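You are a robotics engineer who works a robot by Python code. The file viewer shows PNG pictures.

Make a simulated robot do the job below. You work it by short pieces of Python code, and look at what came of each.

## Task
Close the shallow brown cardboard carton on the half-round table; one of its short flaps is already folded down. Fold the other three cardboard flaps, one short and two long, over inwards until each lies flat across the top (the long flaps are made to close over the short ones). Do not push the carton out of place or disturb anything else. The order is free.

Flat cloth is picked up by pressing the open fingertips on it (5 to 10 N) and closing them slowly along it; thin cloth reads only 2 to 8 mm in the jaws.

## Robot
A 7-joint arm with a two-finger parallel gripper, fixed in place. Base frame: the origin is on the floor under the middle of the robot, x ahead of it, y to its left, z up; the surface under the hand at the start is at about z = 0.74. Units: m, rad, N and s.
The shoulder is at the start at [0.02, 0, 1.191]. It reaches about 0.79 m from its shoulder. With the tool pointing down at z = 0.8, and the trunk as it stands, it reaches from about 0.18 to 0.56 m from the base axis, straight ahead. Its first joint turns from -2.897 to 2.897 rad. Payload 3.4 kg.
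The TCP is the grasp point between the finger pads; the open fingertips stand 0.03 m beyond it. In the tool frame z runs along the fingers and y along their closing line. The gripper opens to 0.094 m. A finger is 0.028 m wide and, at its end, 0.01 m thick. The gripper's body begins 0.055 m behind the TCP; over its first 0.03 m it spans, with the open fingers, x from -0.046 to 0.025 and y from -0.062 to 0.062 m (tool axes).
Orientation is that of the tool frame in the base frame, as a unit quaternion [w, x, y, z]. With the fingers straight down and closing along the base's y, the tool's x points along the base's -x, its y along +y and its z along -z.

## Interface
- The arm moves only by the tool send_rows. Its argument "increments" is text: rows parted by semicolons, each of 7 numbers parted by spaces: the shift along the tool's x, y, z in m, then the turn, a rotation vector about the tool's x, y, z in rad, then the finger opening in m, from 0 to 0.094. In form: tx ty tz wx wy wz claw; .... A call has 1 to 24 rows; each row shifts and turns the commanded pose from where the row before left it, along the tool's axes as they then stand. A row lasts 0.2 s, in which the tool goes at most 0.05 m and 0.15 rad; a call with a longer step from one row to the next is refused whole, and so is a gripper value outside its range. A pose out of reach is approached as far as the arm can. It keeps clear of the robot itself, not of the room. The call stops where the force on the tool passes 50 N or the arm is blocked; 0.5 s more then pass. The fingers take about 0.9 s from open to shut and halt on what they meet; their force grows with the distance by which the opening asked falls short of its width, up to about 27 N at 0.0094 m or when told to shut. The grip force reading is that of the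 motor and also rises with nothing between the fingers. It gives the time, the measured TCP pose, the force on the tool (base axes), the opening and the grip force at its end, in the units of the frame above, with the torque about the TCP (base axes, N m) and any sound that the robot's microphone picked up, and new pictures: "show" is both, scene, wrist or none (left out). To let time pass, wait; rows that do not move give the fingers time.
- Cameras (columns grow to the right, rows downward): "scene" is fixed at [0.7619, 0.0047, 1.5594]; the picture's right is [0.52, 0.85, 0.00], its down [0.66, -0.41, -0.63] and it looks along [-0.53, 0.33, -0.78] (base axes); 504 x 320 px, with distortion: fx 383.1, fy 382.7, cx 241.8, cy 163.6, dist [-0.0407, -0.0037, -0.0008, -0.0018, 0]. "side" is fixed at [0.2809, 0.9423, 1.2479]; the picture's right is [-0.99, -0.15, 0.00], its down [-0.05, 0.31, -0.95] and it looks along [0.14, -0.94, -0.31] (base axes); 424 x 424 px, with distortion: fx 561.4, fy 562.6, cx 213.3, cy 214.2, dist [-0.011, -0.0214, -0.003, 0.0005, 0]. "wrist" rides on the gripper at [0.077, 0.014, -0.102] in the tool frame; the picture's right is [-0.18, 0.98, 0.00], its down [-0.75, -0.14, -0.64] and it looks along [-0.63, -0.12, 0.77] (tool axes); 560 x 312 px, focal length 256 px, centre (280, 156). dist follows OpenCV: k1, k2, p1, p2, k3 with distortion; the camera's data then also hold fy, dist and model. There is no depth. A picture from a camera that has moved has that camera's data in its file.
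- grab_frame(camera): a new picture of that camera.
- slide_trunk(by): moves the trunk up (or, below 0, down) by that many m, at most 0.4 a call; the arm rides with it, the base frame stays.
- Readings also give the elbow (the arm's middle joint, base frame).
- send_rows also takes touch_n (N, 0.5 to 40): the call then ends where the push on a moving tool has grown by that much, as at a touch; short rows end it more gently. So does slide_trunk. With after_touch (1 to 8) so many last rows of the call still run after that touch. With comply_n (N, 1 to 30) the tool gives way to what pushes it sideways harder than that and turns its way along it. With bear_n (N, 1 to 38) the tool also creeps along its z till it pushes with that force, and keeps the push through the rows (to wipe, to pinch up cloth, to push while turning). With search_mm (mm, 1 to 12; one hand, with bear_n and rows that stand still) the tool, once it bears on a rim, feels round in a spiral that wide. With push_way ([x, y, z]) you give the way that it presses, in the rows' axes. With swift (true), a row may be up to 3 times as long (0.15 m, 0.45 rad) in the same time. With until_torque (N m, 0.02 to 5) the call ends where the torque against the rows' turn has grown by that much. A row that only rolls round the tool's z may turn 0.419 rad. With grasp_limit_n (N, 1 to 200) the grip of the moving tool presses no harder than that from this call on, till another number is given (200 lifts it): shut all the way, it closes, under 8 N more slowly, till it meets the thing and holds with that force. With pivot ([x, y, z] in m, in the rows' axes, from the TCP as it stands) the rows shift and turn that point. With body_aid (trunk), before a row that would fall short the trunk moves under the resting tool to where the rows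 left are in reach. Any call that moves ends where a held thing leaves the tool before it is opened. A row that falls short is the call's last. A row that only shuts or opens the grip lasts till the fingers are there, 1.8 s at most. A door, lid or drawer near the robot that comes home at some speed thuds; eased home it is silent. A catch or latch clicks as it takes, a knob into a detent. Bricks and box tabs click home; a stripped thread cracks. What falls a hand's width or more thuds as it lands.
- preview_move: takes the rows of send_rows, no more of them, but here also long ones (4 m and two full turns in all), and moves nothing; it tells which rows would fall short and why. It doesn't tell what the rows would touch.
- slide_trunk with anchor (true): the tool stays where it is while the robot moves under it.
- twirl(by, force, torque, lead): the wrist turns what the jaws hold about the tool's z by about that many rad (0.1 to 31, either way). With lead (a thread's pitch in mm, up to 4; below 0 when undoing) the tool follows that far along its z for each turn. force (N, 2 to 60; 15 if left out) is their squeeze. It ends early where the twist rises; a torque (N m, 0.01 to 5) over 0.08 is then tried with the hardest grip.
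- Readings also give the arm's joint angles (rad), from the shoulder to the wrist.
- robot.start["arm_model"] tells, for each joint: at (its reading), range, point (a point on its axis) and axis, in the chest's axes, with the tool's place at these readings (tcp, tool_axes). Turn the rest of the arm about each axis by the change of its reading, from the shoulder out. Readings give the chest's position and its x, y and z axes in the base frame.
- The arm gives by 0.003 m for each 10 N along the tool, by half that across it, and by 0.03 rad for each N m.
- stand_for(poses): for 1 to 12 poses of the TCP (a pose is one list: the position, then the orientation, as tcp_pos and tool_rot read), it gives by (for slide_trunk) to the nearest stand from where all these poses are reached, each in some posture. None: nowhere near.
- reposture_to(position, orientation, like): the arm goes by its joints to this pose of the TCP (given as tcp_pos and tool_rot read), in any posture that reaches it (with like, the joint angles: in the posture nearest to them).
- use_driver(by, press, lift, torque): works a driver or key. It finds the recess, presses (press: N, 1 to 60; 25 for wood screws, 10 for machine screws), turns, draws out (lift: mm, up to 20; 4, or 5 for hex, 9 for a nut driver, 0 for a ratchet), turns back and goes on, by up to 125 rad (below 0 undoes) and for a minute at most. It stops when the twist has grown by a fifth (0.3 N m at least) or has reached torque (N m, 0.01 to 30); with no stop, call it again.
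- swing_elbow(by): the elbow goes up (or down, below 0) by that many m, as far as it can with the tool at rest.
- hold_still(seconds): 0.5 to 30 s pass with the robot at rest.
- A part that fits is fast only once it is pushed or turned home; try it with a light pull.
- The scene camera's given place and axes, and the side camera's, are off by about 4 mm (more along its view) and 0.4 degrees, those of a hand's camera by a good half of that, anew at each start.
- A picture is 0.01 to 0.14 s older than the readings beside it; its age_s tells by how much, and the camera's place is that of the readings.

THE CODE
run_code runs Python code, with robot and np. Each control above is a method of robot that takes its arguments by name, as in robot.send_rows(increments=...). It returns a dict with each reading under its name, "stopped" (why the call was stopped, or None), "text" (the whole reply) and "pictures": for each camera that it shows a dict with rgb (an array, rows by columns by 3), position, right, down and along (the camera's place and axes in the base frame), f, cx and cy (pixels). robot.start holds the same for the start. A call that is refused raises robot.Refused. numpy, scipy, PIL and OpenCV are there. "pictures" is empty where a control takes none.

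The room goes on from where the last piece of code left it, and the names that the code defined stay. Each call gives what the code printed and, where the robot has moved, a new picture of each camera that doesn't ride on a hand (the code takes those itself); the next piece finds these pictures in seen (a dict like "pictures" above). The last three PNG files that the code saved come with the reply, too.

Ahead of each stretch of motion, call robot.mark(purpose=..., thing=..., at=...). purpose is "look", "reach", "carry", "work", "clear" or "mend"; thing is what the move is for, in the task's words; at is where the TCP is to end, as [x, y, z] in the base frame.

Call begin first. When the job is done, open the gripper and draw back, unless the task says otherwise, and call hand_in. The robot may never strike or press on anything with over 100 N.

Request:
begin()

```text
The code runs in /workdir/runs/start0.
t: 0.0
tcp_pos: [0.1826, 0.3904, 1.107]
tool_rot: [0.0, 0.0, 1.0, -0.002]
contact_force: [-0.5, 0.5, -0.3]
wrist_torque: [0.0, 0.0, -0.03]
grip_width: 0.0939
gripper_force: 0.1
joint angles: [-1.152, 0.548, 0.038, 1.698, 0.031, 0.894, 1.161]
elbow: [0.1016, 0.1819, 1.4479]
trunk travel left (down, up): [-0.31, 0.075]
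chest position: [0.0009, 0.0024, 1.1895]
chest axes: [[1.0, 0.0002, -0.0007], [-0.0002, 1.0, -0.0021], [0.0007, 0.0021, 1.0]]
at 0 s; pictures: scene, side
```

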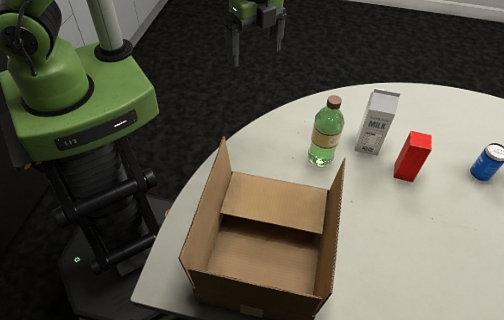

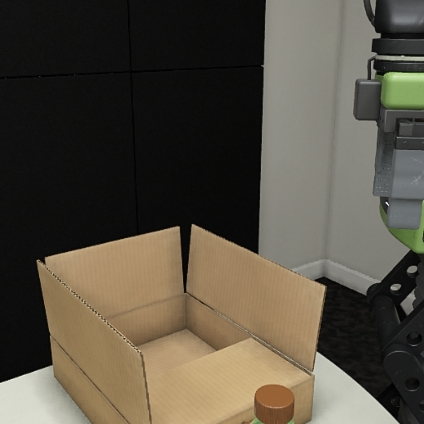

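```python
import cv2, json
from PIL import Image
print(robot.start.keys())
print(robot.start['arm_model'])
P={}
for c in ['scene','side','wrist']:
    r=robot.grab_frame(camera=c)
    p=r['pictures'][c]; P[c]=p
    print(c,{k:v for k,v in p.items() if k!='rgb'})
    Image.fromarray(p['rgb']).resize((p['rgb'].shape[1]*3,p['rgb'].shape[0]*3),Image.LANCZOS).save(c+'.png')
```

```text
dict_keys(['stopped', 'text', 't', 'tcp_pos', 'tool_rot', 'contact_force', 'wrist_torque', 'grip_width', 'gripper_force', 'joint angles', 'elbow', 'trunk travel left (down, up)', 'chest position', 'chest axes', 'pictures', 'arm_model'])
{'at': [-1.15157, 0.54856, 0.0391, 1.69838, 0.03176, 0.89378, 1.15995], 'range': [[-2.86234, 2.86234], [-1.46608, 2.05949], [-2.56563, 2.56563], [0.03491, 2.56563], [-1.46608, 1.46608], [-2.00713, 2.00713], [-3.00197, 3.00197]], 'point': [[0.0193, -0.0021, -0.1535], [0.0192, -0.0025, 0.0008], [0.0396, 0.0434, 0.0833], [0.098, 0.1777, 0.2579], [0.1589, 0.3325, 0.1693], [0.1813, 0.3839, 0.1245], [0.1814, 0.3842, 0.0545]], 'axis': [[0.0007, 0.0021, -1.0], [-0.9134, 0.407, 0.0002], [0.2116, 0.4745, 0.8544], [-0.9263, 0.3762, 0.0205], [-0.2495, -0.5719, -0.7815], [-0.9169, 0.3992, 0.0007], [0.0007, 0.0032, -1.0]], 'slides': [False, False, False, False, False, False, False], 'tcp': [0.1814, 0.3846, -0.0805], 'tool_axes': [[-1.0, -0.0002, -0.0007], [-0.0002, 1.0, 0.0032], [0.0007, 0.0032, -1.0]]}
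scene {'position': array([0.7619, 0.0047, 1.5594]), 'right': array([0.5232, 0.8522, 0.    ]), 'down': array([ 0.6635, -0.4073, -0.6276]), 'along': array([-0.5348,  0.3284, -0.7785]), 'f': 383.1, 'cx': 241.8, 'cy': 163.6, 'fy': 382.7, 'dist': array([-0.0407, -0.0037, -0.0008, -0.0018,  0.    ]), 'model': 'radial', 'age_s': 0.046}
side {'position': array([0.2809, 0.9423, 1.2479]), 'right': array([-0.9891, -0.1469,  0.    ]), 'down': array([-0.0458,  0.3081, -0.9502]), 'along': array([ 0.1396, -0.9399, -0.3115]), 'f': 561.4, 'cx': 213.3, 'cy': 214.2, 'fy': 562.6, 'dist': array([-0.011 , -0.0214, -0.003 ,  0.0005,  0.    ]), 'model': 'radial', 'age_s': 0.04}
wrist {'position': array([0.1049, 0.4039, 1.2107]), 'right': array([ 0.1842,  0.9829, -0.0018]), 'down': array([ 0.7538, -0.1401,  0.6419]), 'along': array([ 0.6307, -0.1196, -0.7667]), 'f': 255.5, 'cx': 280.0, 'cy': 156.0, 'age_s': 0.021}
at 0 s; pictures: scene.png, side.png, wrist.png
```

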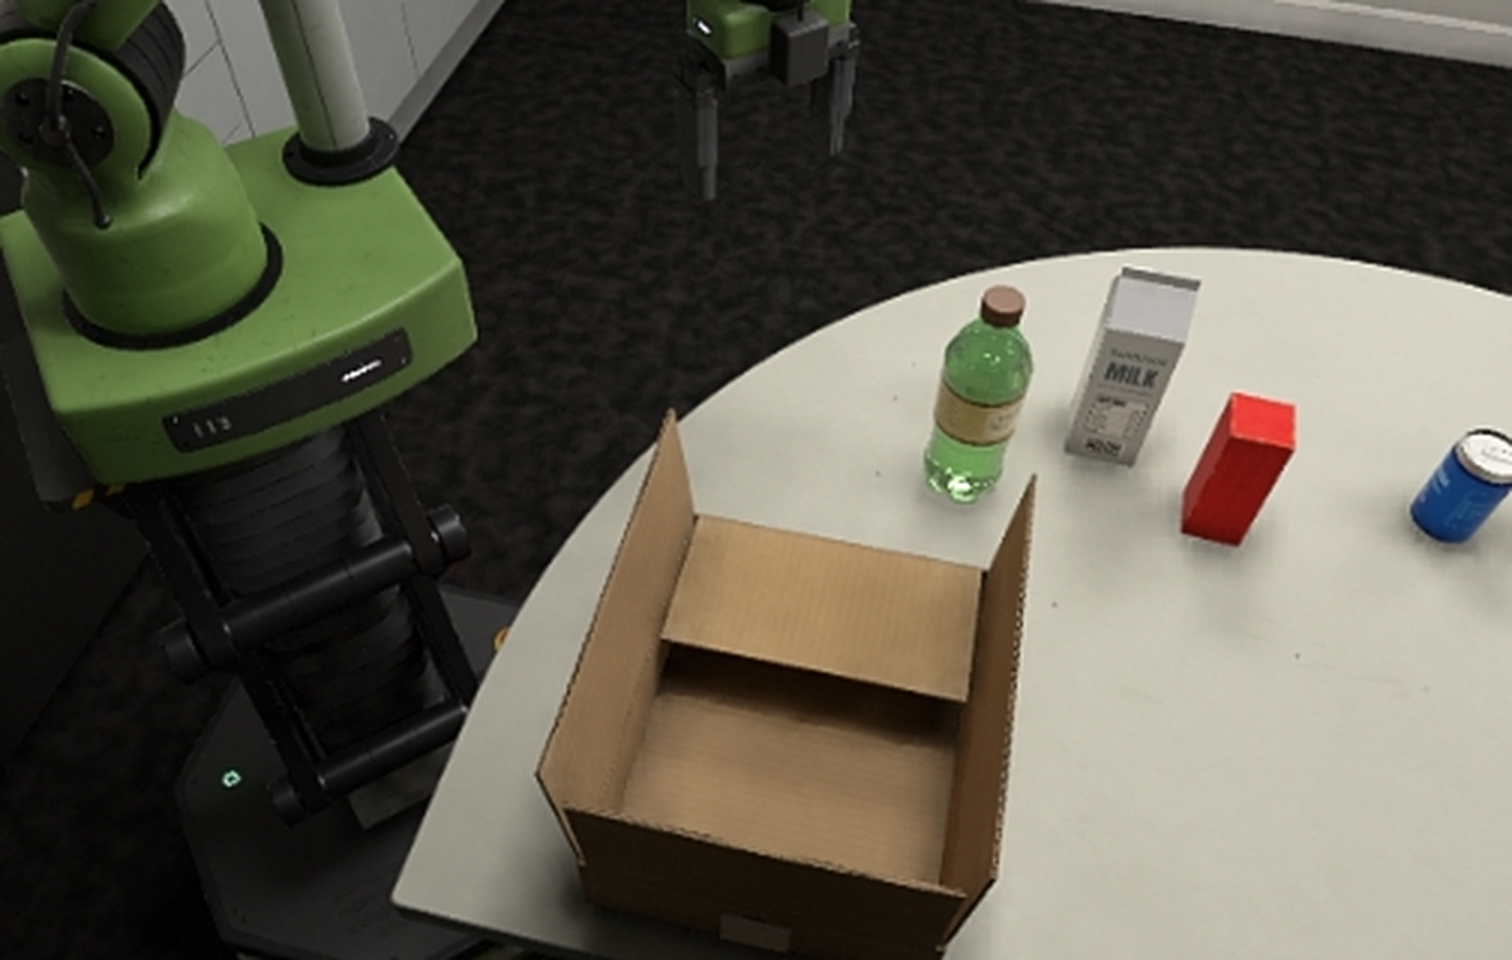

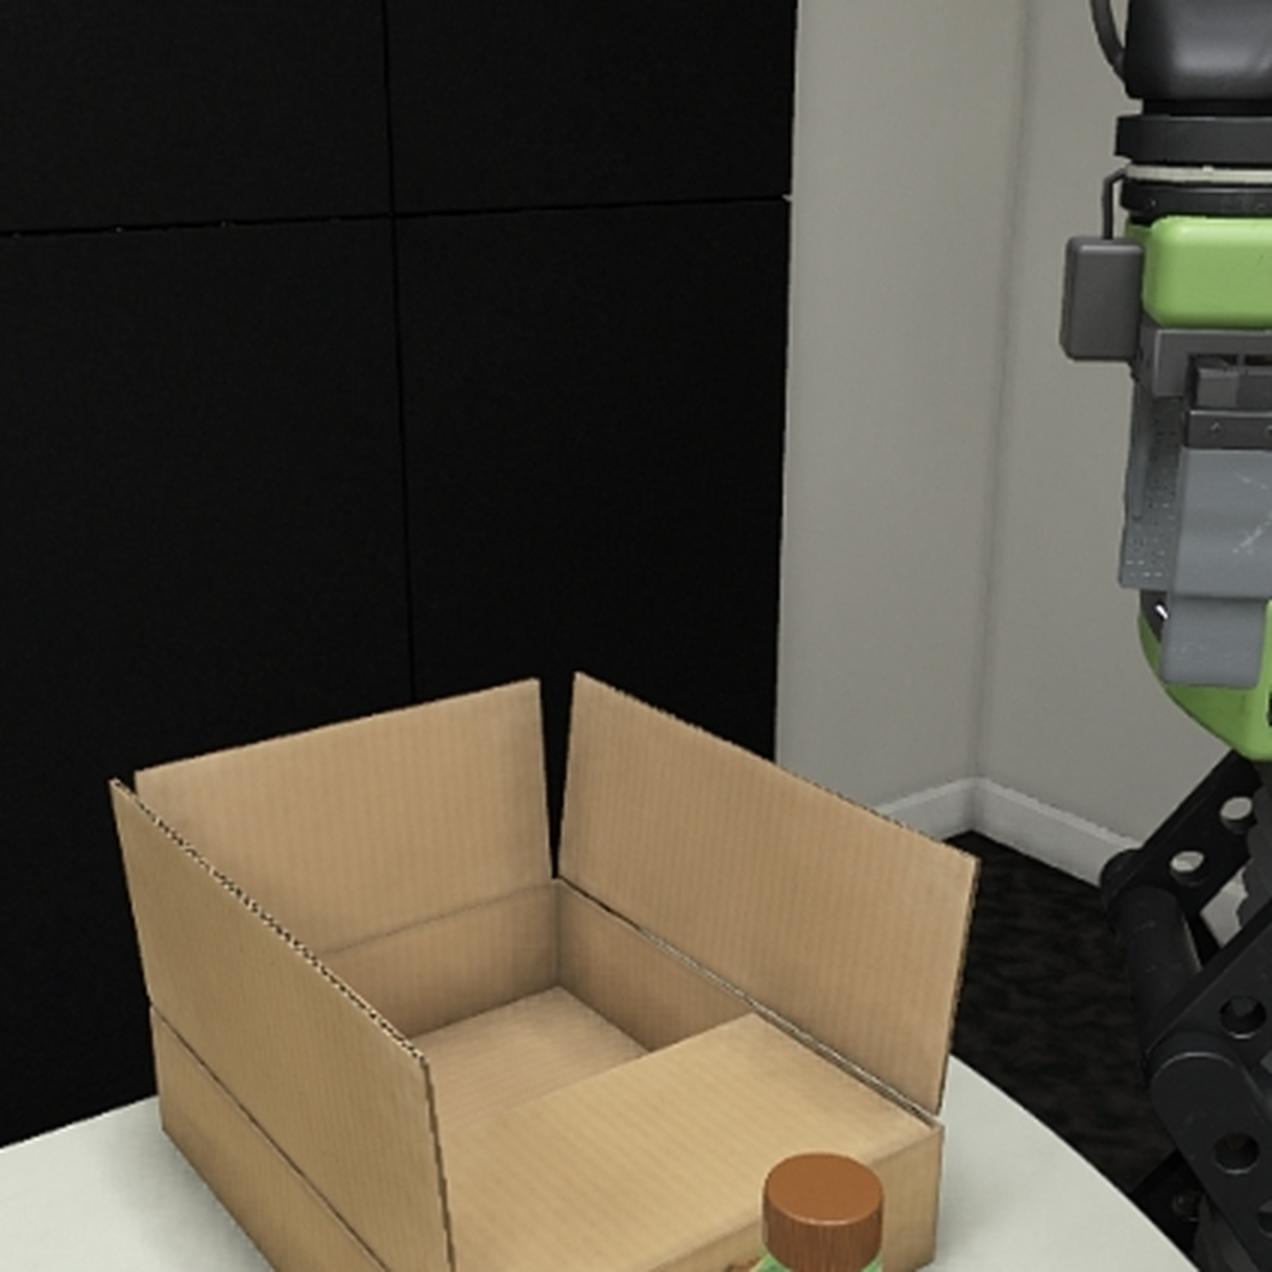

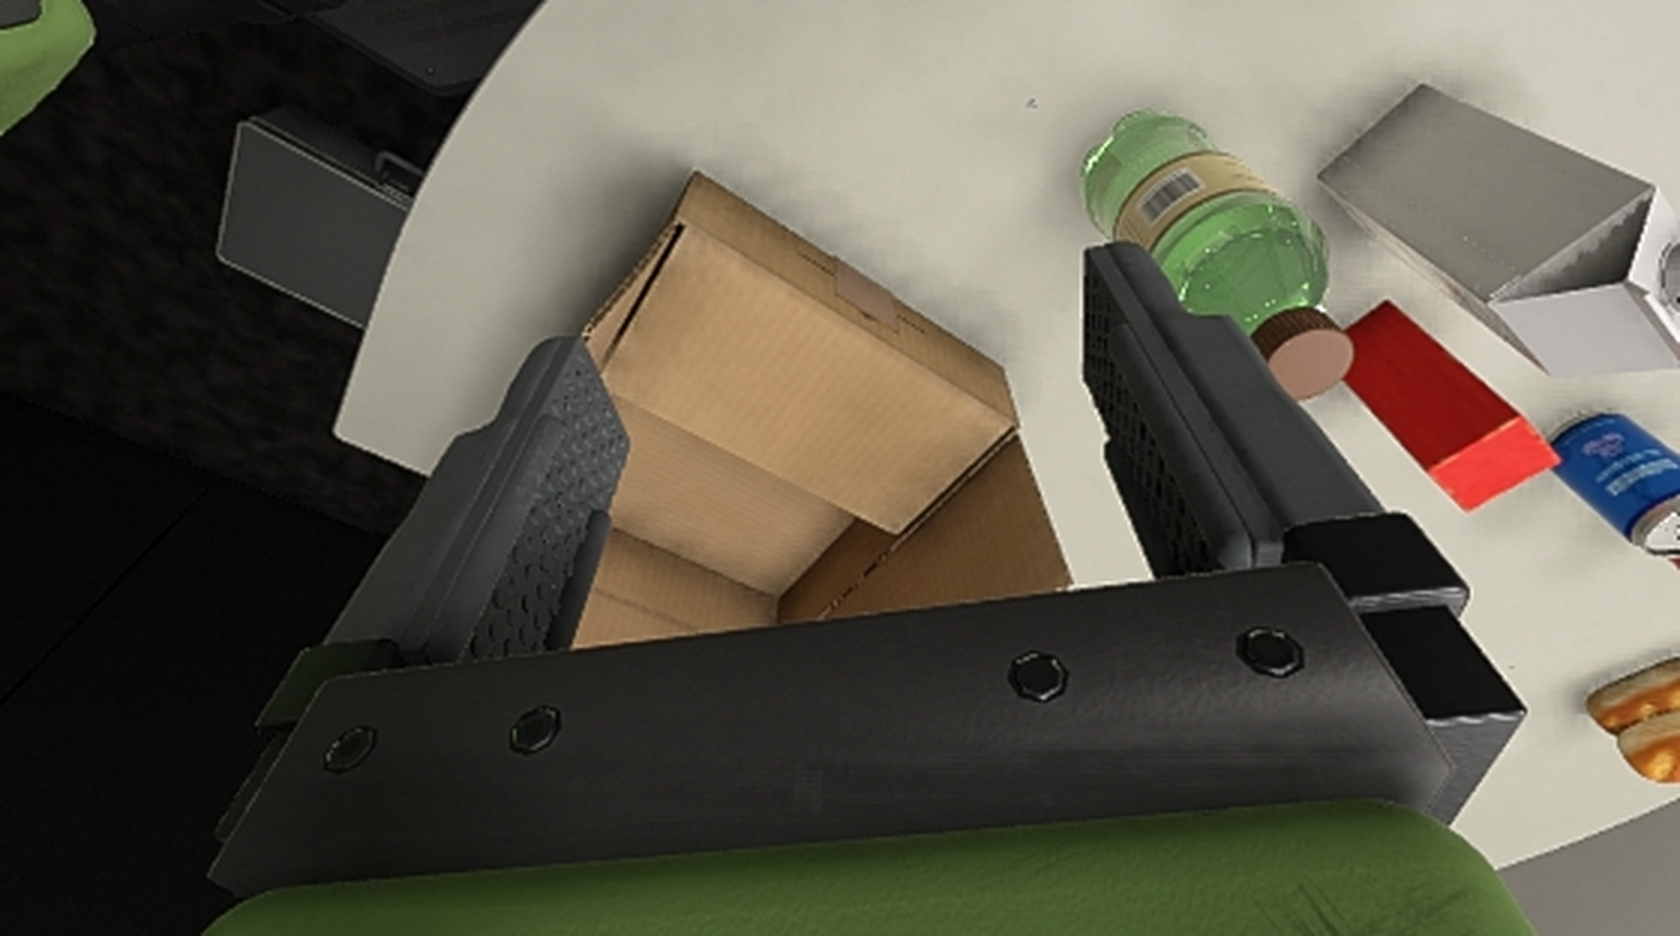

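```python
def K(p): return np.array([[p['f'],0,p['cx']],[0,p.get('fy',p['f']),p['cy']],[0,0,1]])
def ray(p,uv,s=3):
    uv=(np.array(uv,float)+0.5)/s-0.5
    n=cv2.undistortPoints(uv.reshape(1,1,2),K(p),np.array(p.get('dist',np.zeros(5)),float)).ravel()
    d=n[0]*p['right']+n[1]*p['down']+p['along']
    return np.array(p['position']),d/np.linalg.norm(d)
def proj(p,X,s=3):
    X=np.atleast_2d(X)-p['position']
    c=np.stack([X@p['right'],X@p['down'],X@p['along']],1)
    uv,_=cv2.projectPoints(c,np.zeros(3),np.zeros(3),K(p),np.array(p.get('dist',np.zeros(5)),float))
    return (uv.reshape(-1,2)+0.5)*s-0.5
def tri(obs,PP=None):
    PP=PP or P
    A=np.zeros((3,3));b=np.zeros(3);R=[]
    for c,uv in obs.items():
        o,d=ray(PP[c],uv);M=np.eye(3)-np.outer(d,d);A+=M;b+=M@o;R.append((o,M))
    X=np.linalg.solve(A,b)
    return X,[round(float(np.linalg.norm(M@(X-o))),4) for o,M in R]
def onz(p,uv,z):
    o,d=ray(p,uv);return o+d*(z-o[2])/d[2]
O={'A_tip_n':dict(scene=(671,409),side=(978,858)),
'A_tip_s':dict(scene=(539,773),side=(577,672)),
'B_tip_n':dict(scene=(1035,475),side=(425,1058)),
'B_tip_s':dict(scene=(995,880),side=(111,779)),
'S_tip_A':dict(scene=(565,806),side=(539,679)),
'S_tip_B':dict(scene=(965,895),side=(134,772)),
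'h_An':dict(scene=(696,515),side=(940,1120),wrist=(682,224)),
'h_Bn':dict(scene=(984,571),wrist=(1017,428)),
'h_As':dict(scene=(582,862),side=(556,878)),
'h_Bs':dict(scene=(940,948),side=(151,1003)),
'b_An':dict(wrist=(697,171),side=(935,1260)),
'N_tip_A':dict(scene=(662,638),side=(752,1013)),
'N_tip_B':dict(scene=(967,701),wrist=(897,535)),
'cap':dict(scene=(1003,299),side=(823,1188),wrist=(1310,362)),
}
np.set_printoptions(precision=4,suppress=True)
T={}
for k,o in O.items():
    T[k],e=tri(o);print(k,T[k],e)
```

```text
A_tip_n [0.2382 0.2748 0.9345] [0.0045, 0.0045]
A_tip_s [0.4517 0.063  0.9358] [0.0043, 0.0043]
B_tip_n [0.4306 0.4612 0.9355] [0.0042, 0.0042]
B_tip_s [0.6428 0.248  0.937 ] [0.0035, 0.0035]
S_tip_A [0.4744 0.0668 0.9313] [0.0058, 0.0058]
S_tip_B [0.6398 0.23   0.9333] [0.0036, 0.0036]
h_An [0.249  0.2874 0.8107] [0.0053, 0.0063, 0.0019]
h_Bn [0.4223 0.4585 0.8064] [0.0029, 0.0029]
h_As [0.4641 0.0712 0.8115] [0.004, 0.004]
h_Bs [0.6368 0.2397 0.8121] [0.0018, 0.0018]
b_An [0.2433 0.2893 0.7427] [0.0013, 0.0013]
N_tip_A [0.3385 0.2036 0.8099] [0.0043, 0.0043]
N_tip_B [0.5067 0.3697 0.8073] [0.0003, 0.0003]
cap [0.2917 0.5475 0.9589] [0.0049, 0.0038, 0.0032]
at 0 s; pictures: none, as the robot has not moved
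```

```python
from scipy.optimize import least_squares
from scipy.spatial.transform import Rotation as Rot
def adj(p,x):
    q=dict(p);R=Rot.from_rotvec(x[3:6]).as_matrix()
    q['position']=p['position']+x[:3]
    for k in ['right','down','along']: q[k]=R@p[k]
    return q
def model(m):
    cx,cy,yaw,L,W,zt,zb,F,aA,aB,aS,Fs,ins,dz=m
    u=np.array([np.cos(yaw),np.sin(yaw),0]); v=np.array([-np.sin(yaw),np.cos(yaw),0]); z=np.array([0,0,1.])
    c=np.array([cx,cy,0])
    f=lambda a,b,h:c+a*u+b*v+h*z
    M={}
    # u toward s (open short flap), v toward B
    for nm,sg,a in (('A',-1,aA),('B',1,aB)):
        for e,su in (('n',-1),('s',1)):
            M[f'{nm}_tip_{e}']=f(su*(L/2-0.001),sg*(W/2+F*np.sin(a)),zt+dz+F*np.cos(a))
            M[f'h_{nm}{e}']=f(su*L/2,sg*W/2,zt)
            M[f'b_{nm}{e}']=f(su*(L/2+.0015),sg*(W/2+.0015),zb)
        M[f'S_tip_{nm}']=f(L/2+Fs*np.sin(aS),sg*(W/2-ins),zt+Fs*np.cos(aS))
        M[f'N_tip_{nm}']=f(-L/2+Fs,sg*(W/2-ins),zt)
    return M
O['b_Bn']=dict(wrist=(1003,368)); O['b_Bs']=dict(side=(163,1130)); O['b_As']=dict(scene=(590,900))
cams=['scene','side','wrist']
def res(x):
    M=model(x[:14]);M['cap']=x[32:35]
    r=[]
    Q={c:adj(P[c],x[14+6*i:20+6*i]) for i,c in enumerate(cams)}
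    for k,o in O.items():
        for c,uv in o.items():
            r+=list((proj(Q[c],M[k])[0]-uv)/3.0)
    for i,s in enumerate([1,1,0.55]):
        r+=list(x[14+6*i:17+6*i]/(0.004*s))+list(x[17+6*i:20+6*i]/(0.006*s))
    return np.array(r)
x0=np.r_[0.443,0.264,-np.pi/4,0.305,0.243,0.81,0.74,0.121,0.1,0.1,0.05,0.12,0.004,0.003,np.zeros(18),T['cap']]
s=least_squares(res,x0,loss='soft_l1')
print(s.x[:14]);print(s.x[14:32].reshape(3,6));print(s.x[32:], np.abs(s.fun).max(), np.sqrt((s.fun**2).mean()))
cov=np.linalg.inv(s.jac.T@s.jac);print(np.sqrt(np.diag(cov))[:14])
camadj={c:s.x[14+6*i:20+6*i] for i,c in enumerate(cams)}
Q={c:adj(P[c],camadj[c]) for c in cams}
mfit=s.x[:14].copy()
M=model(mfit)
tcp=np.array(robot.start['tcp_pos'])
for c in cams:
    im=np.array(Image.open(c+'.png')).copy()
    for k,X in M.items():
        uv=proj(Q[c],X)[0]; cv2.circle(im,tuple(int(round(a)) for a in uv),4,(255,0,0),1)
    for sy in (-1,1):
      for sx in (-1,1):
        for w in (0.047,0.057):
          uv=proj(Q[c],tcp+[sx*0.014,sy*w,-0.03])[0]; cv2.circle(im,tuple(int(round(a)) for a in uv),3,(255,255,0),1)
    Image.fromarray(im).save(c+'_o.png')
```

```text
[ 0.4413  0.2675 -0.7859  0.3033  0.2423  0.8129  0.7399  0.0855  0.1747
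  0.1173  0.087   0.121   0.0052  0.0398]
[[-0.0025 -0.0001  0.004   0.0031  0.0021  0.0003]
 [ 0.0011  0.0004 -0.0033 -0.0014 -0.0003  0.0035]
 [ 0.0003 -0.0001 -0.0001  0.0004 -0.0001 -0.0001]]
[0.2913 0.5497 0.961 ] 1.5784685441902486 0.432890501867062
[0.0028 0.0025 0.0042 0.0019 0.0019 0.004  0.0045 0.1951 0.4059 0.2704
 0.0129 0.0013 0.001  0.1973]
at 0 s; pictures: scene_o.png, side_o.png, wrist_o.png
```

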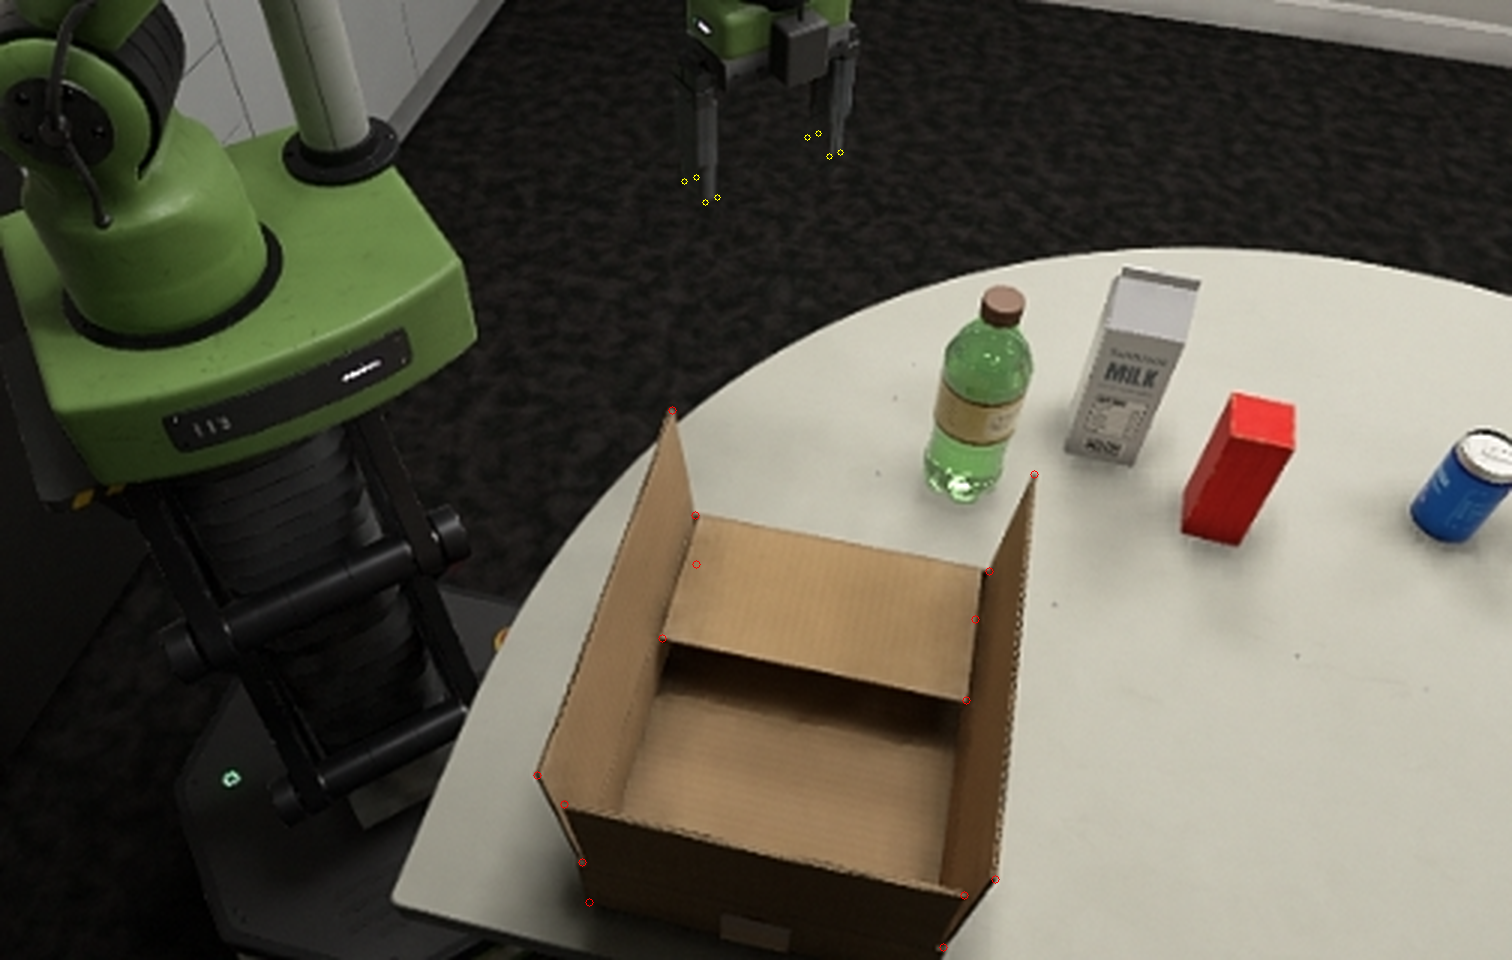

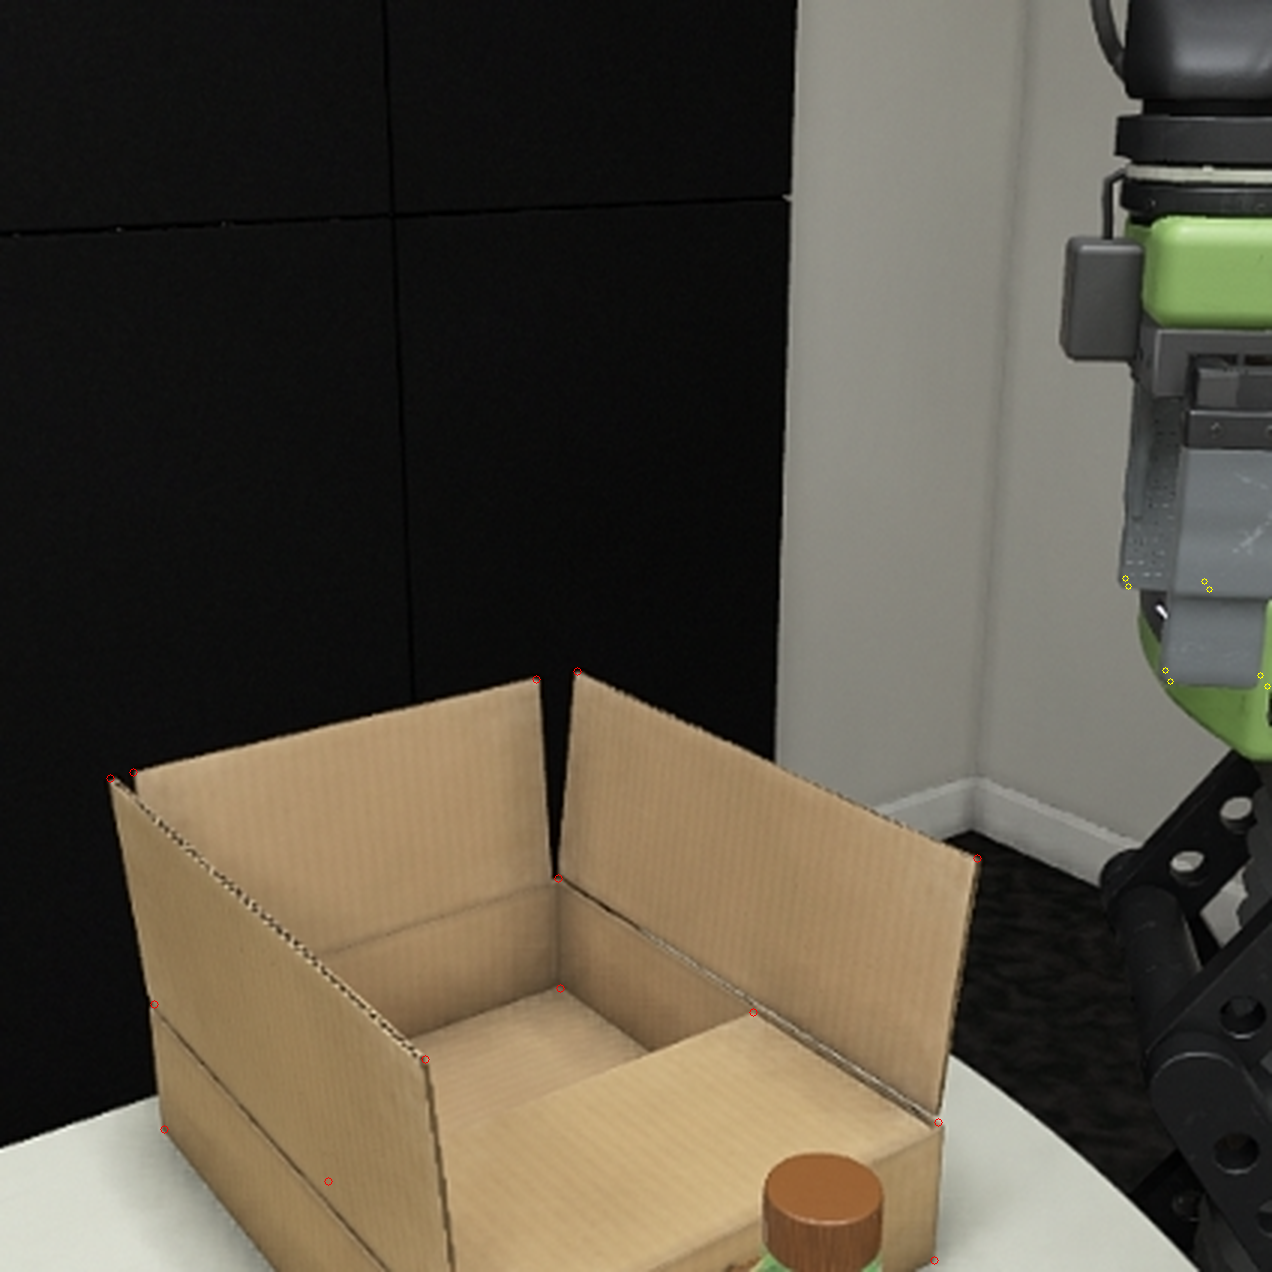

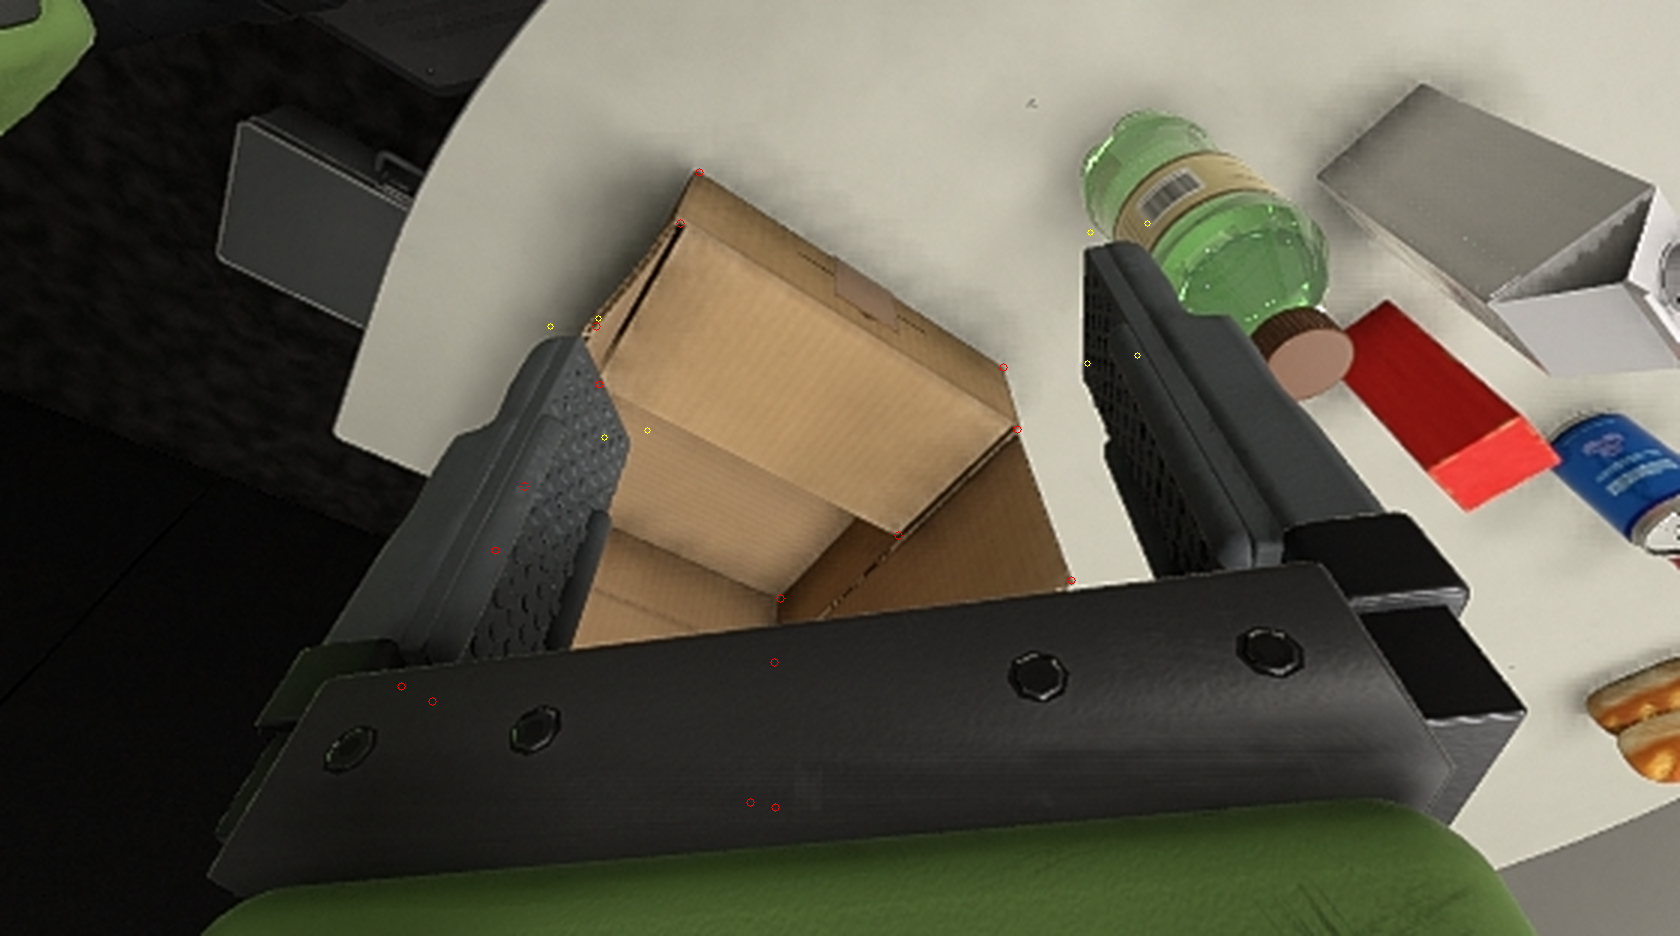

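```python
from scipy.spatial.transform import Slerp
C=np.array([mfit[0],mfit[1],0]);yaw=mfit[2];L,W=mfit[3:5];ZT=0.8125
U=np.array([np.cos(yaw),np.sin(yaw),0]);V=np.array([-np.sin(yaw),np.cos(yaw),0]);Z=np.array([0,0,1.])
B2W=lambda u,v,z:C+u*U+v*V+z*Z
W2B=lambda X:np.array([(X-C)@U,(X-C)@V,X[2]])
R0=Rot.from_matrix(np.stack([-V,-U,-Z],1))
def ori(tilt): return Rot.from_rotvec(U*np.radians(tilt))*R0   # + : fingertips lean toward +V
print(ori(20).apply([0,0,1])@V)
q2R=lambda q:Rot.from_quat([q[1],q[2],q[3],q[0]])
def R2q(R): q=R.as_quat(); return [q[3],q[0],q[1],q[2]]
last=robot.start
def cur(): return np.array(last['tcp_pos']),q2R(last['tool_rot'])
def tip_of(p,R): return p+R.apply([0,0,0.03])
def rows(poses,grip,start=None):
    p,R=start or cur();out=[]
    for i,(p2,R2) in enumerate(poses):
        t=R.inv().apply(p2-p);w=(R.inv()*R2).as_rotvec()
        g=grip[i] if hasattr(grip,'__len__') else grip
        out.append(' '.join(f'{a:.5f}' for a in [*t,*w,g]));p,R=p2,R2
    return '; '.join(out)
def bez(ctrl,Ra,Rb,n,ease=0.7):
    # ctrl: fingertip control points
    from math import comb
    ctrl=np.array(ctrl);k=len(ctrl)-1;t=np.linspace(0,1,400)
    pts=sum(comb(k,i)*((1-t)**(k-i)*t**i)[:,None]*ctrl[i] for i in range(k+1))
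    s=np.r_[0,np.cumsum(np.linalg.norm(np.diff(pts,axis=0),axis=1))];s/=s[-1]
    a=np.arange(1,n+1)/n;a=(1-ease)*a+ease*(3*a*a-2*a**3)
    sl=Slerp([0,1],Rot.concatenate([Ra,Rb]));o=[]
    for x in a:
        R=sl(min(x,1));tp=np.array([np.interp(x,s,pts[:,j]) for j in range(3)])
        o.append((tp-R.apply([0,0,0.03]),R))
    return o
FL={'S':(B2W(L/2,0,ZT-0.001),-U),'A':(B2W(0,-W/2,ZT+0.003),V),'B':(B2W(0,W/2,ZT+0.003),-V)}
corn=np.array([[sx*0.014,sy*0.010,0.03] for sx in(-1,1) for sy in(-1,1)])
def arcpose(f,th,r,tilt,gap=0.002,off=np.zeros(3)):
    h,e=FL[f];th=np.radians(th);d=e*np.sin(th)+Z*np.cos(th);n=-e*np.cos(th)+Z*np.sin(th)
    R=ori(tilt);cs=R.apply(corn)
    lead=cs[np.argsort(-(cs@e))[:2]]
    p=h+off+r*d+gap*n-lead.mean(0)
    p=p+n*max(0,(lead.mean(0)@n-(cs@n).min()))
    return p,R
def show(r):
    global last
    last=r;p,R=cur()
    print(r['text']);print('tip in box frame',W2B(tip_of(p,R)))
def snap(cs=('scene','side','wrist')):
    global N
    N={}
    for c in cs:
        p=robot.grab_frame(camera=c)['pictures'][c]
        N[c]=adj(p,camadj[c]) if c!='wrist' else p
        Image.fromarray(p['rgb']).resize((p['rgb'].shape[1]*3,p['rgb'].shape[0]*3),Image.LANCZOS).save(c+'.png')
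p,R=cur();t0=tip_of(p,R)
reachS=bez([t0,B2W(0.0,-0.04,1.05),B2W(0.195,0,1.02),B2W(0.192,0,0.98),B2W(0.19,0,0.918)],R,ori(10),17)
for p_,R_ in reachS: print(W2B(tip_of(p_,R_)))
print(robot.preview_move(increments=rows(reachS,0.0))['text'])
ths=np.linspace(-5,90,13)
foldS=[arcpose('S',t,0.106-0.012*(t+5)/95,10*(1-(t+5)/95)) for t in ths]
for p_,R_ in foldS: print(W2B(tip_of(p_,R_)))
print(robot.preview_move(increments=rows(reachS[::2]+foldS,0.0))['text'])
foldA=[arcpose('A',t,0.106-0.012*(t+5)/95,0) for t in ths]
foldB=[arcpose('B',t,0.106-0.012*(t+5)/95,28*(1-(t+5)/95)) for t in ths]
preB=(B2W(0,0.17,0.925)-ori(30).apply([0,0,0.03]),ori(30))
print(robot.preview_move(increments=rows(reachS[::8]+foldS[::4]+foldA[::4]+[preB]+foldB[::2],0.0))['text'])
```

```text
0.3420201433256687
[-0.2568 -0.0936  1.0757]
[-0.2373 -0.0895  1.0737]
[-0.2119 -0.0842  1.071 ]
[-0.1817 -0.0779  1.0677]
[-0.1474 -0.0708  1.0637]
[-0.1101 -0.0631  1.0591]
[-0.0706 -0.0549  1.0538]
[-0.0299 -0.0464  1.0477]
[ 0.0112 -0.0379  1.0407]
[ 0.0516 -0.0295  1.0325]
[ 0.0903 -0.0214  1.0228]
[ 0.126  -0.0139  1.011 ]
[ 0.157  -0.0074  0.9957]
[ 0.1795 -0.0026  0.9751]
[ 0.189  -0.0005  0.9512]
[ 0.1903 -0.      0.9312]
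[ 0.19  -0.     0.918]
every row is in reach
[0.1731 0.     0.9169]
[0.1584 0.     0.9165]
[0.1445 0.     0.9141]
[0.131  0.     0.9099]
[0.1183 0.     0.9039]
[ 0.1066 -0.      0.8962]
[0.0962 0.     0.8871]
[0.0871 0.     0.8767]
[0.0797 0.     0.8652]
[0.0739 0.     0.8529]
[0.07 0.   0.84]
[0.0679 0.     0.8268]
[0.0677 0.     0.8135]
every row is in reach
every row is in reach
at 0 s; pictures: scene, side
```

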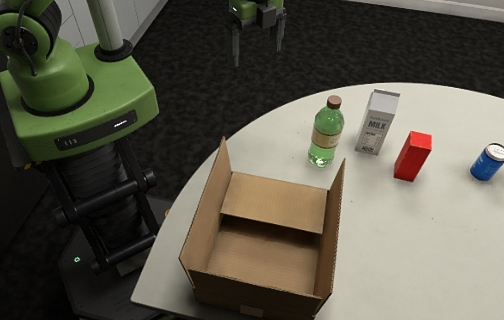

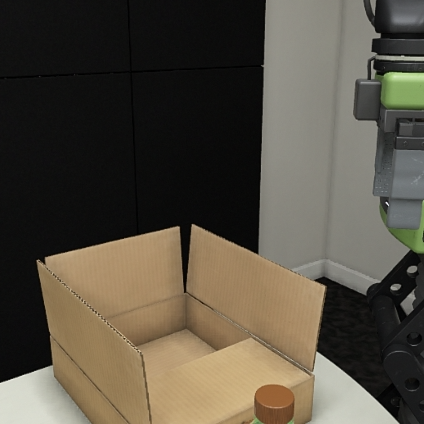

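```python
robot.mark(purpose='reach',thing='short flap of the carton',at=[float(a) for a in reachS[-1][0]])
show(robot.send_rows(increments=rows(reachS,0.0)))
snap()
```

```text
t: 4.5
tcp_pos: [0.5709, 0.1287, 0.9469]
tool_rot: [0.08, -0.38, 0.921, 0.035]
contact_force: [-0.3, 0.6, -0.4]
wrist_torque: [0.01, 0.01, 0.03]
grip_width: 0.0002
gripper_force: 20.9
joint angles: [-0.237, 1.206, -0.255, 1.007, -0.471, 0.733, -0.264]
elbow: [0.3278, 0.0659, 1.275]
joints allow a turn about the tool's z of: [4.712, -3.491]
trunk travel left (down, up): [-0.31, 0.075]
chest position: [0.0018, 0.0023, 1.1913]
chest axes: [[1.0, 0.0, -0.0021], [0.0, 1.0, -0.0011], [0.0021, 0.0011, 1.0]]
tip in box frame [ 0.1897 -0.0012  0.9174]
at 5 s; pictures: scene, side, scene.png, side.png, wrist.png
```

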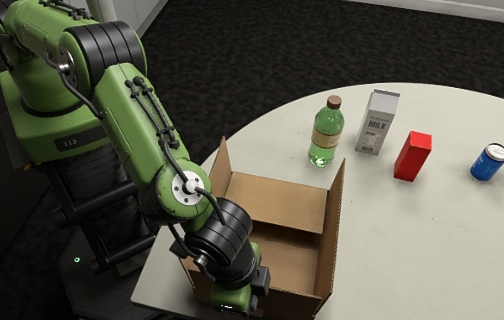

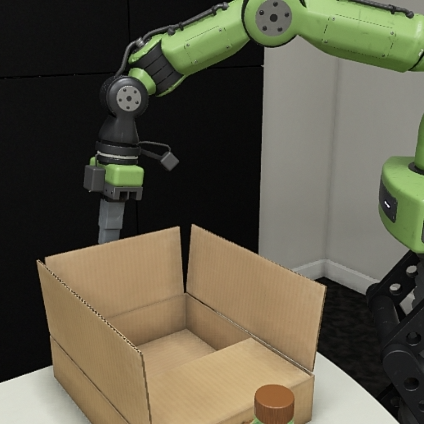

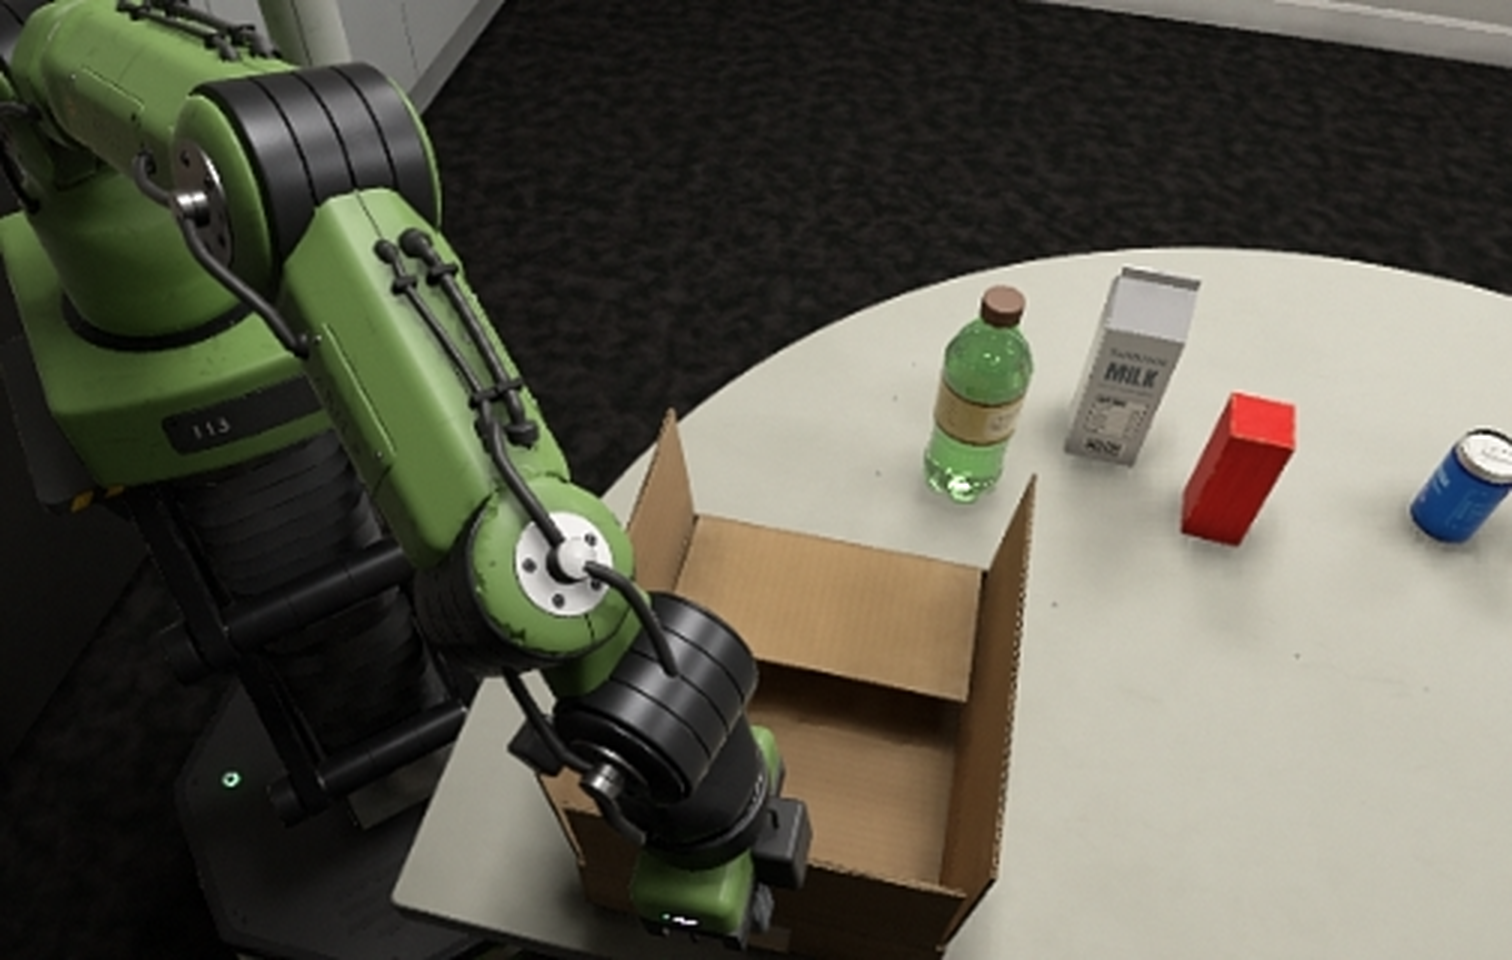

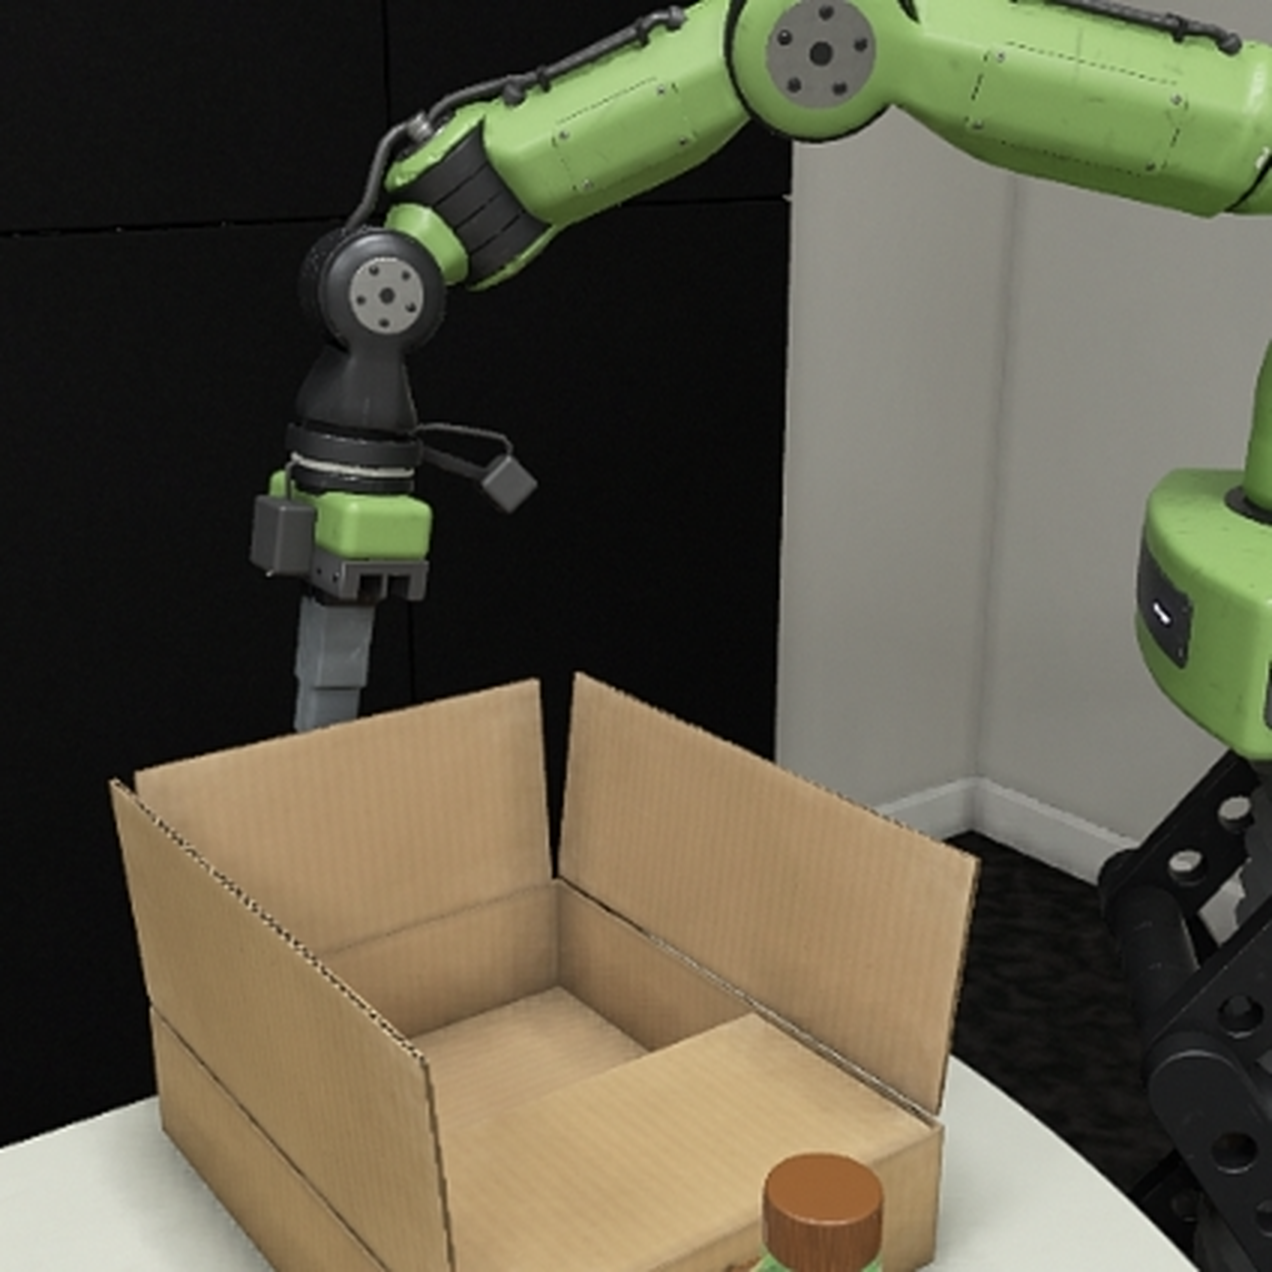

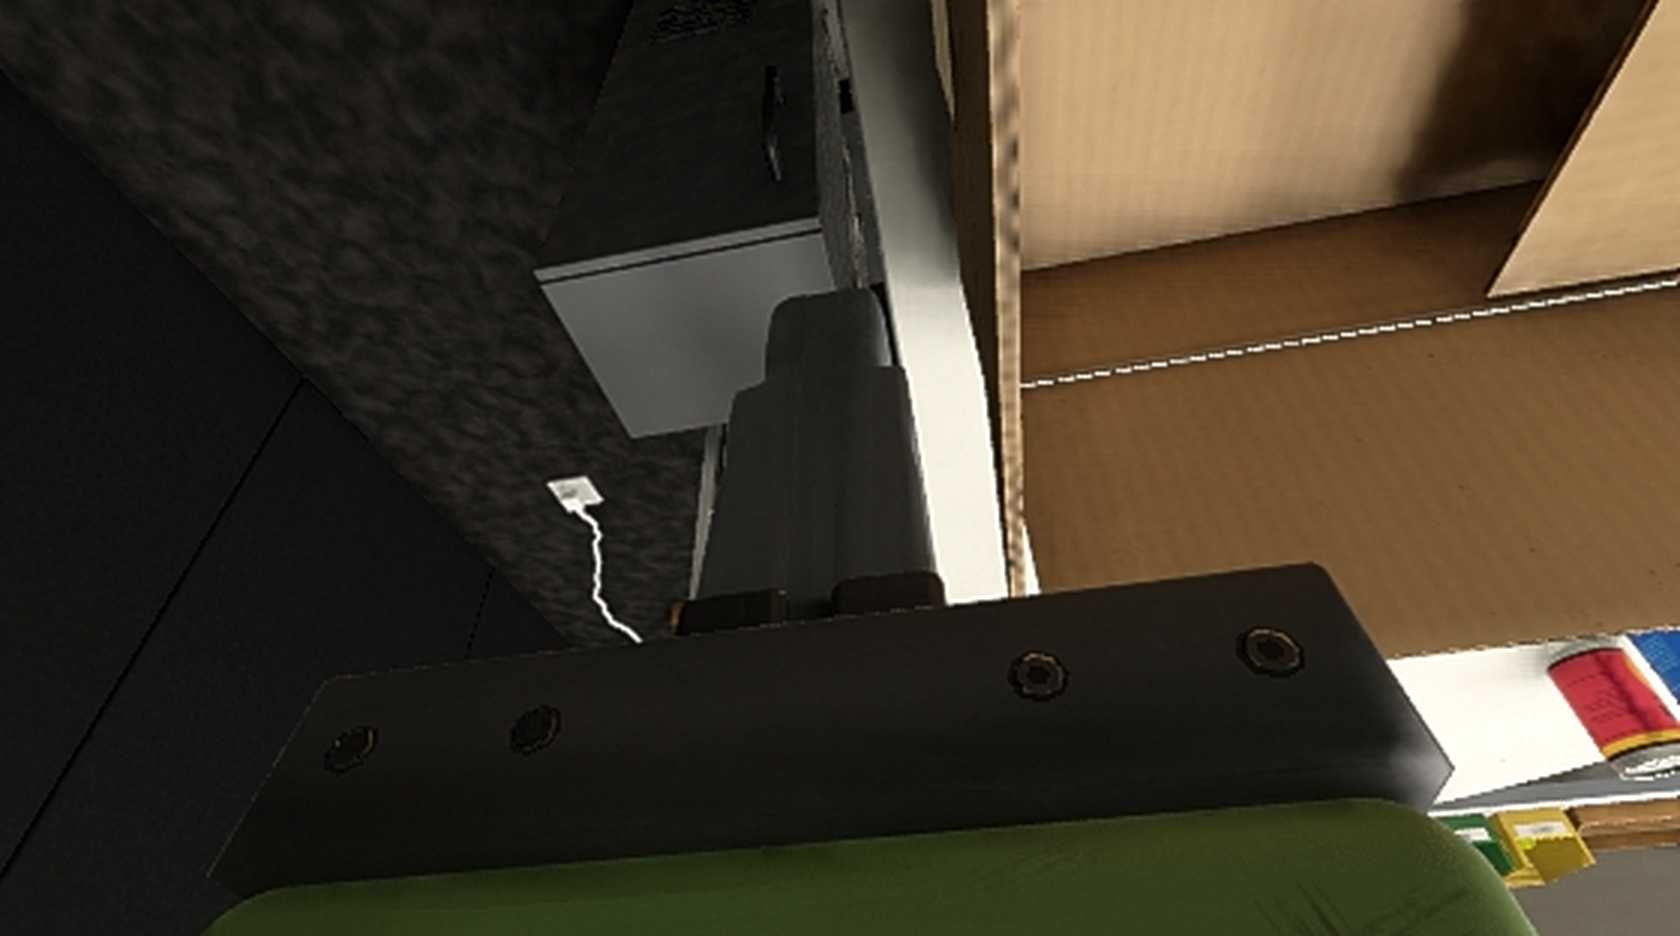

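```python
robot.mark(purpose='work',thing='short flap of the carton',at=[float(a) for a in foldS[-1][0]])
show(robot.send_rows(increments=rows(foldS[:3],0.0)))
snap()
```

```text
t: 5.5
tcp_pos: [0.5423, 0.1616, 0.943]
tool_rot: [0.07, -0.383, 0.921, 0.029]
contact_force: [-0.9, 0.5, 0.1]
wrist_torque: [0.02, 0.0, -0.01]
grip_width: 0.0002
gripper_force: 21.1
joint angles: [-0.353, 1.147, -0.284, 1.175, -0.429, 0.651, -0.244]
elbow: [0.3092, 0.0985, 1.2936]
joints allow a turn about the tool's z of: [4.712, -3.665]
trunk travel left (down, up): [-0.31, 0.075]
chest position: [0.0031, 0.0024, 1.1907]
chest axes: [[1.0, -0.0001, -0.0019], [0.0001, 1.0, -0.0016], [0.0019, 0.0016, 1.0]]
tip in box frame [0.1463 0.0011 0.9133]
at 6 s; pictures: scene, side, scene.png, side.png, wrist.png
```

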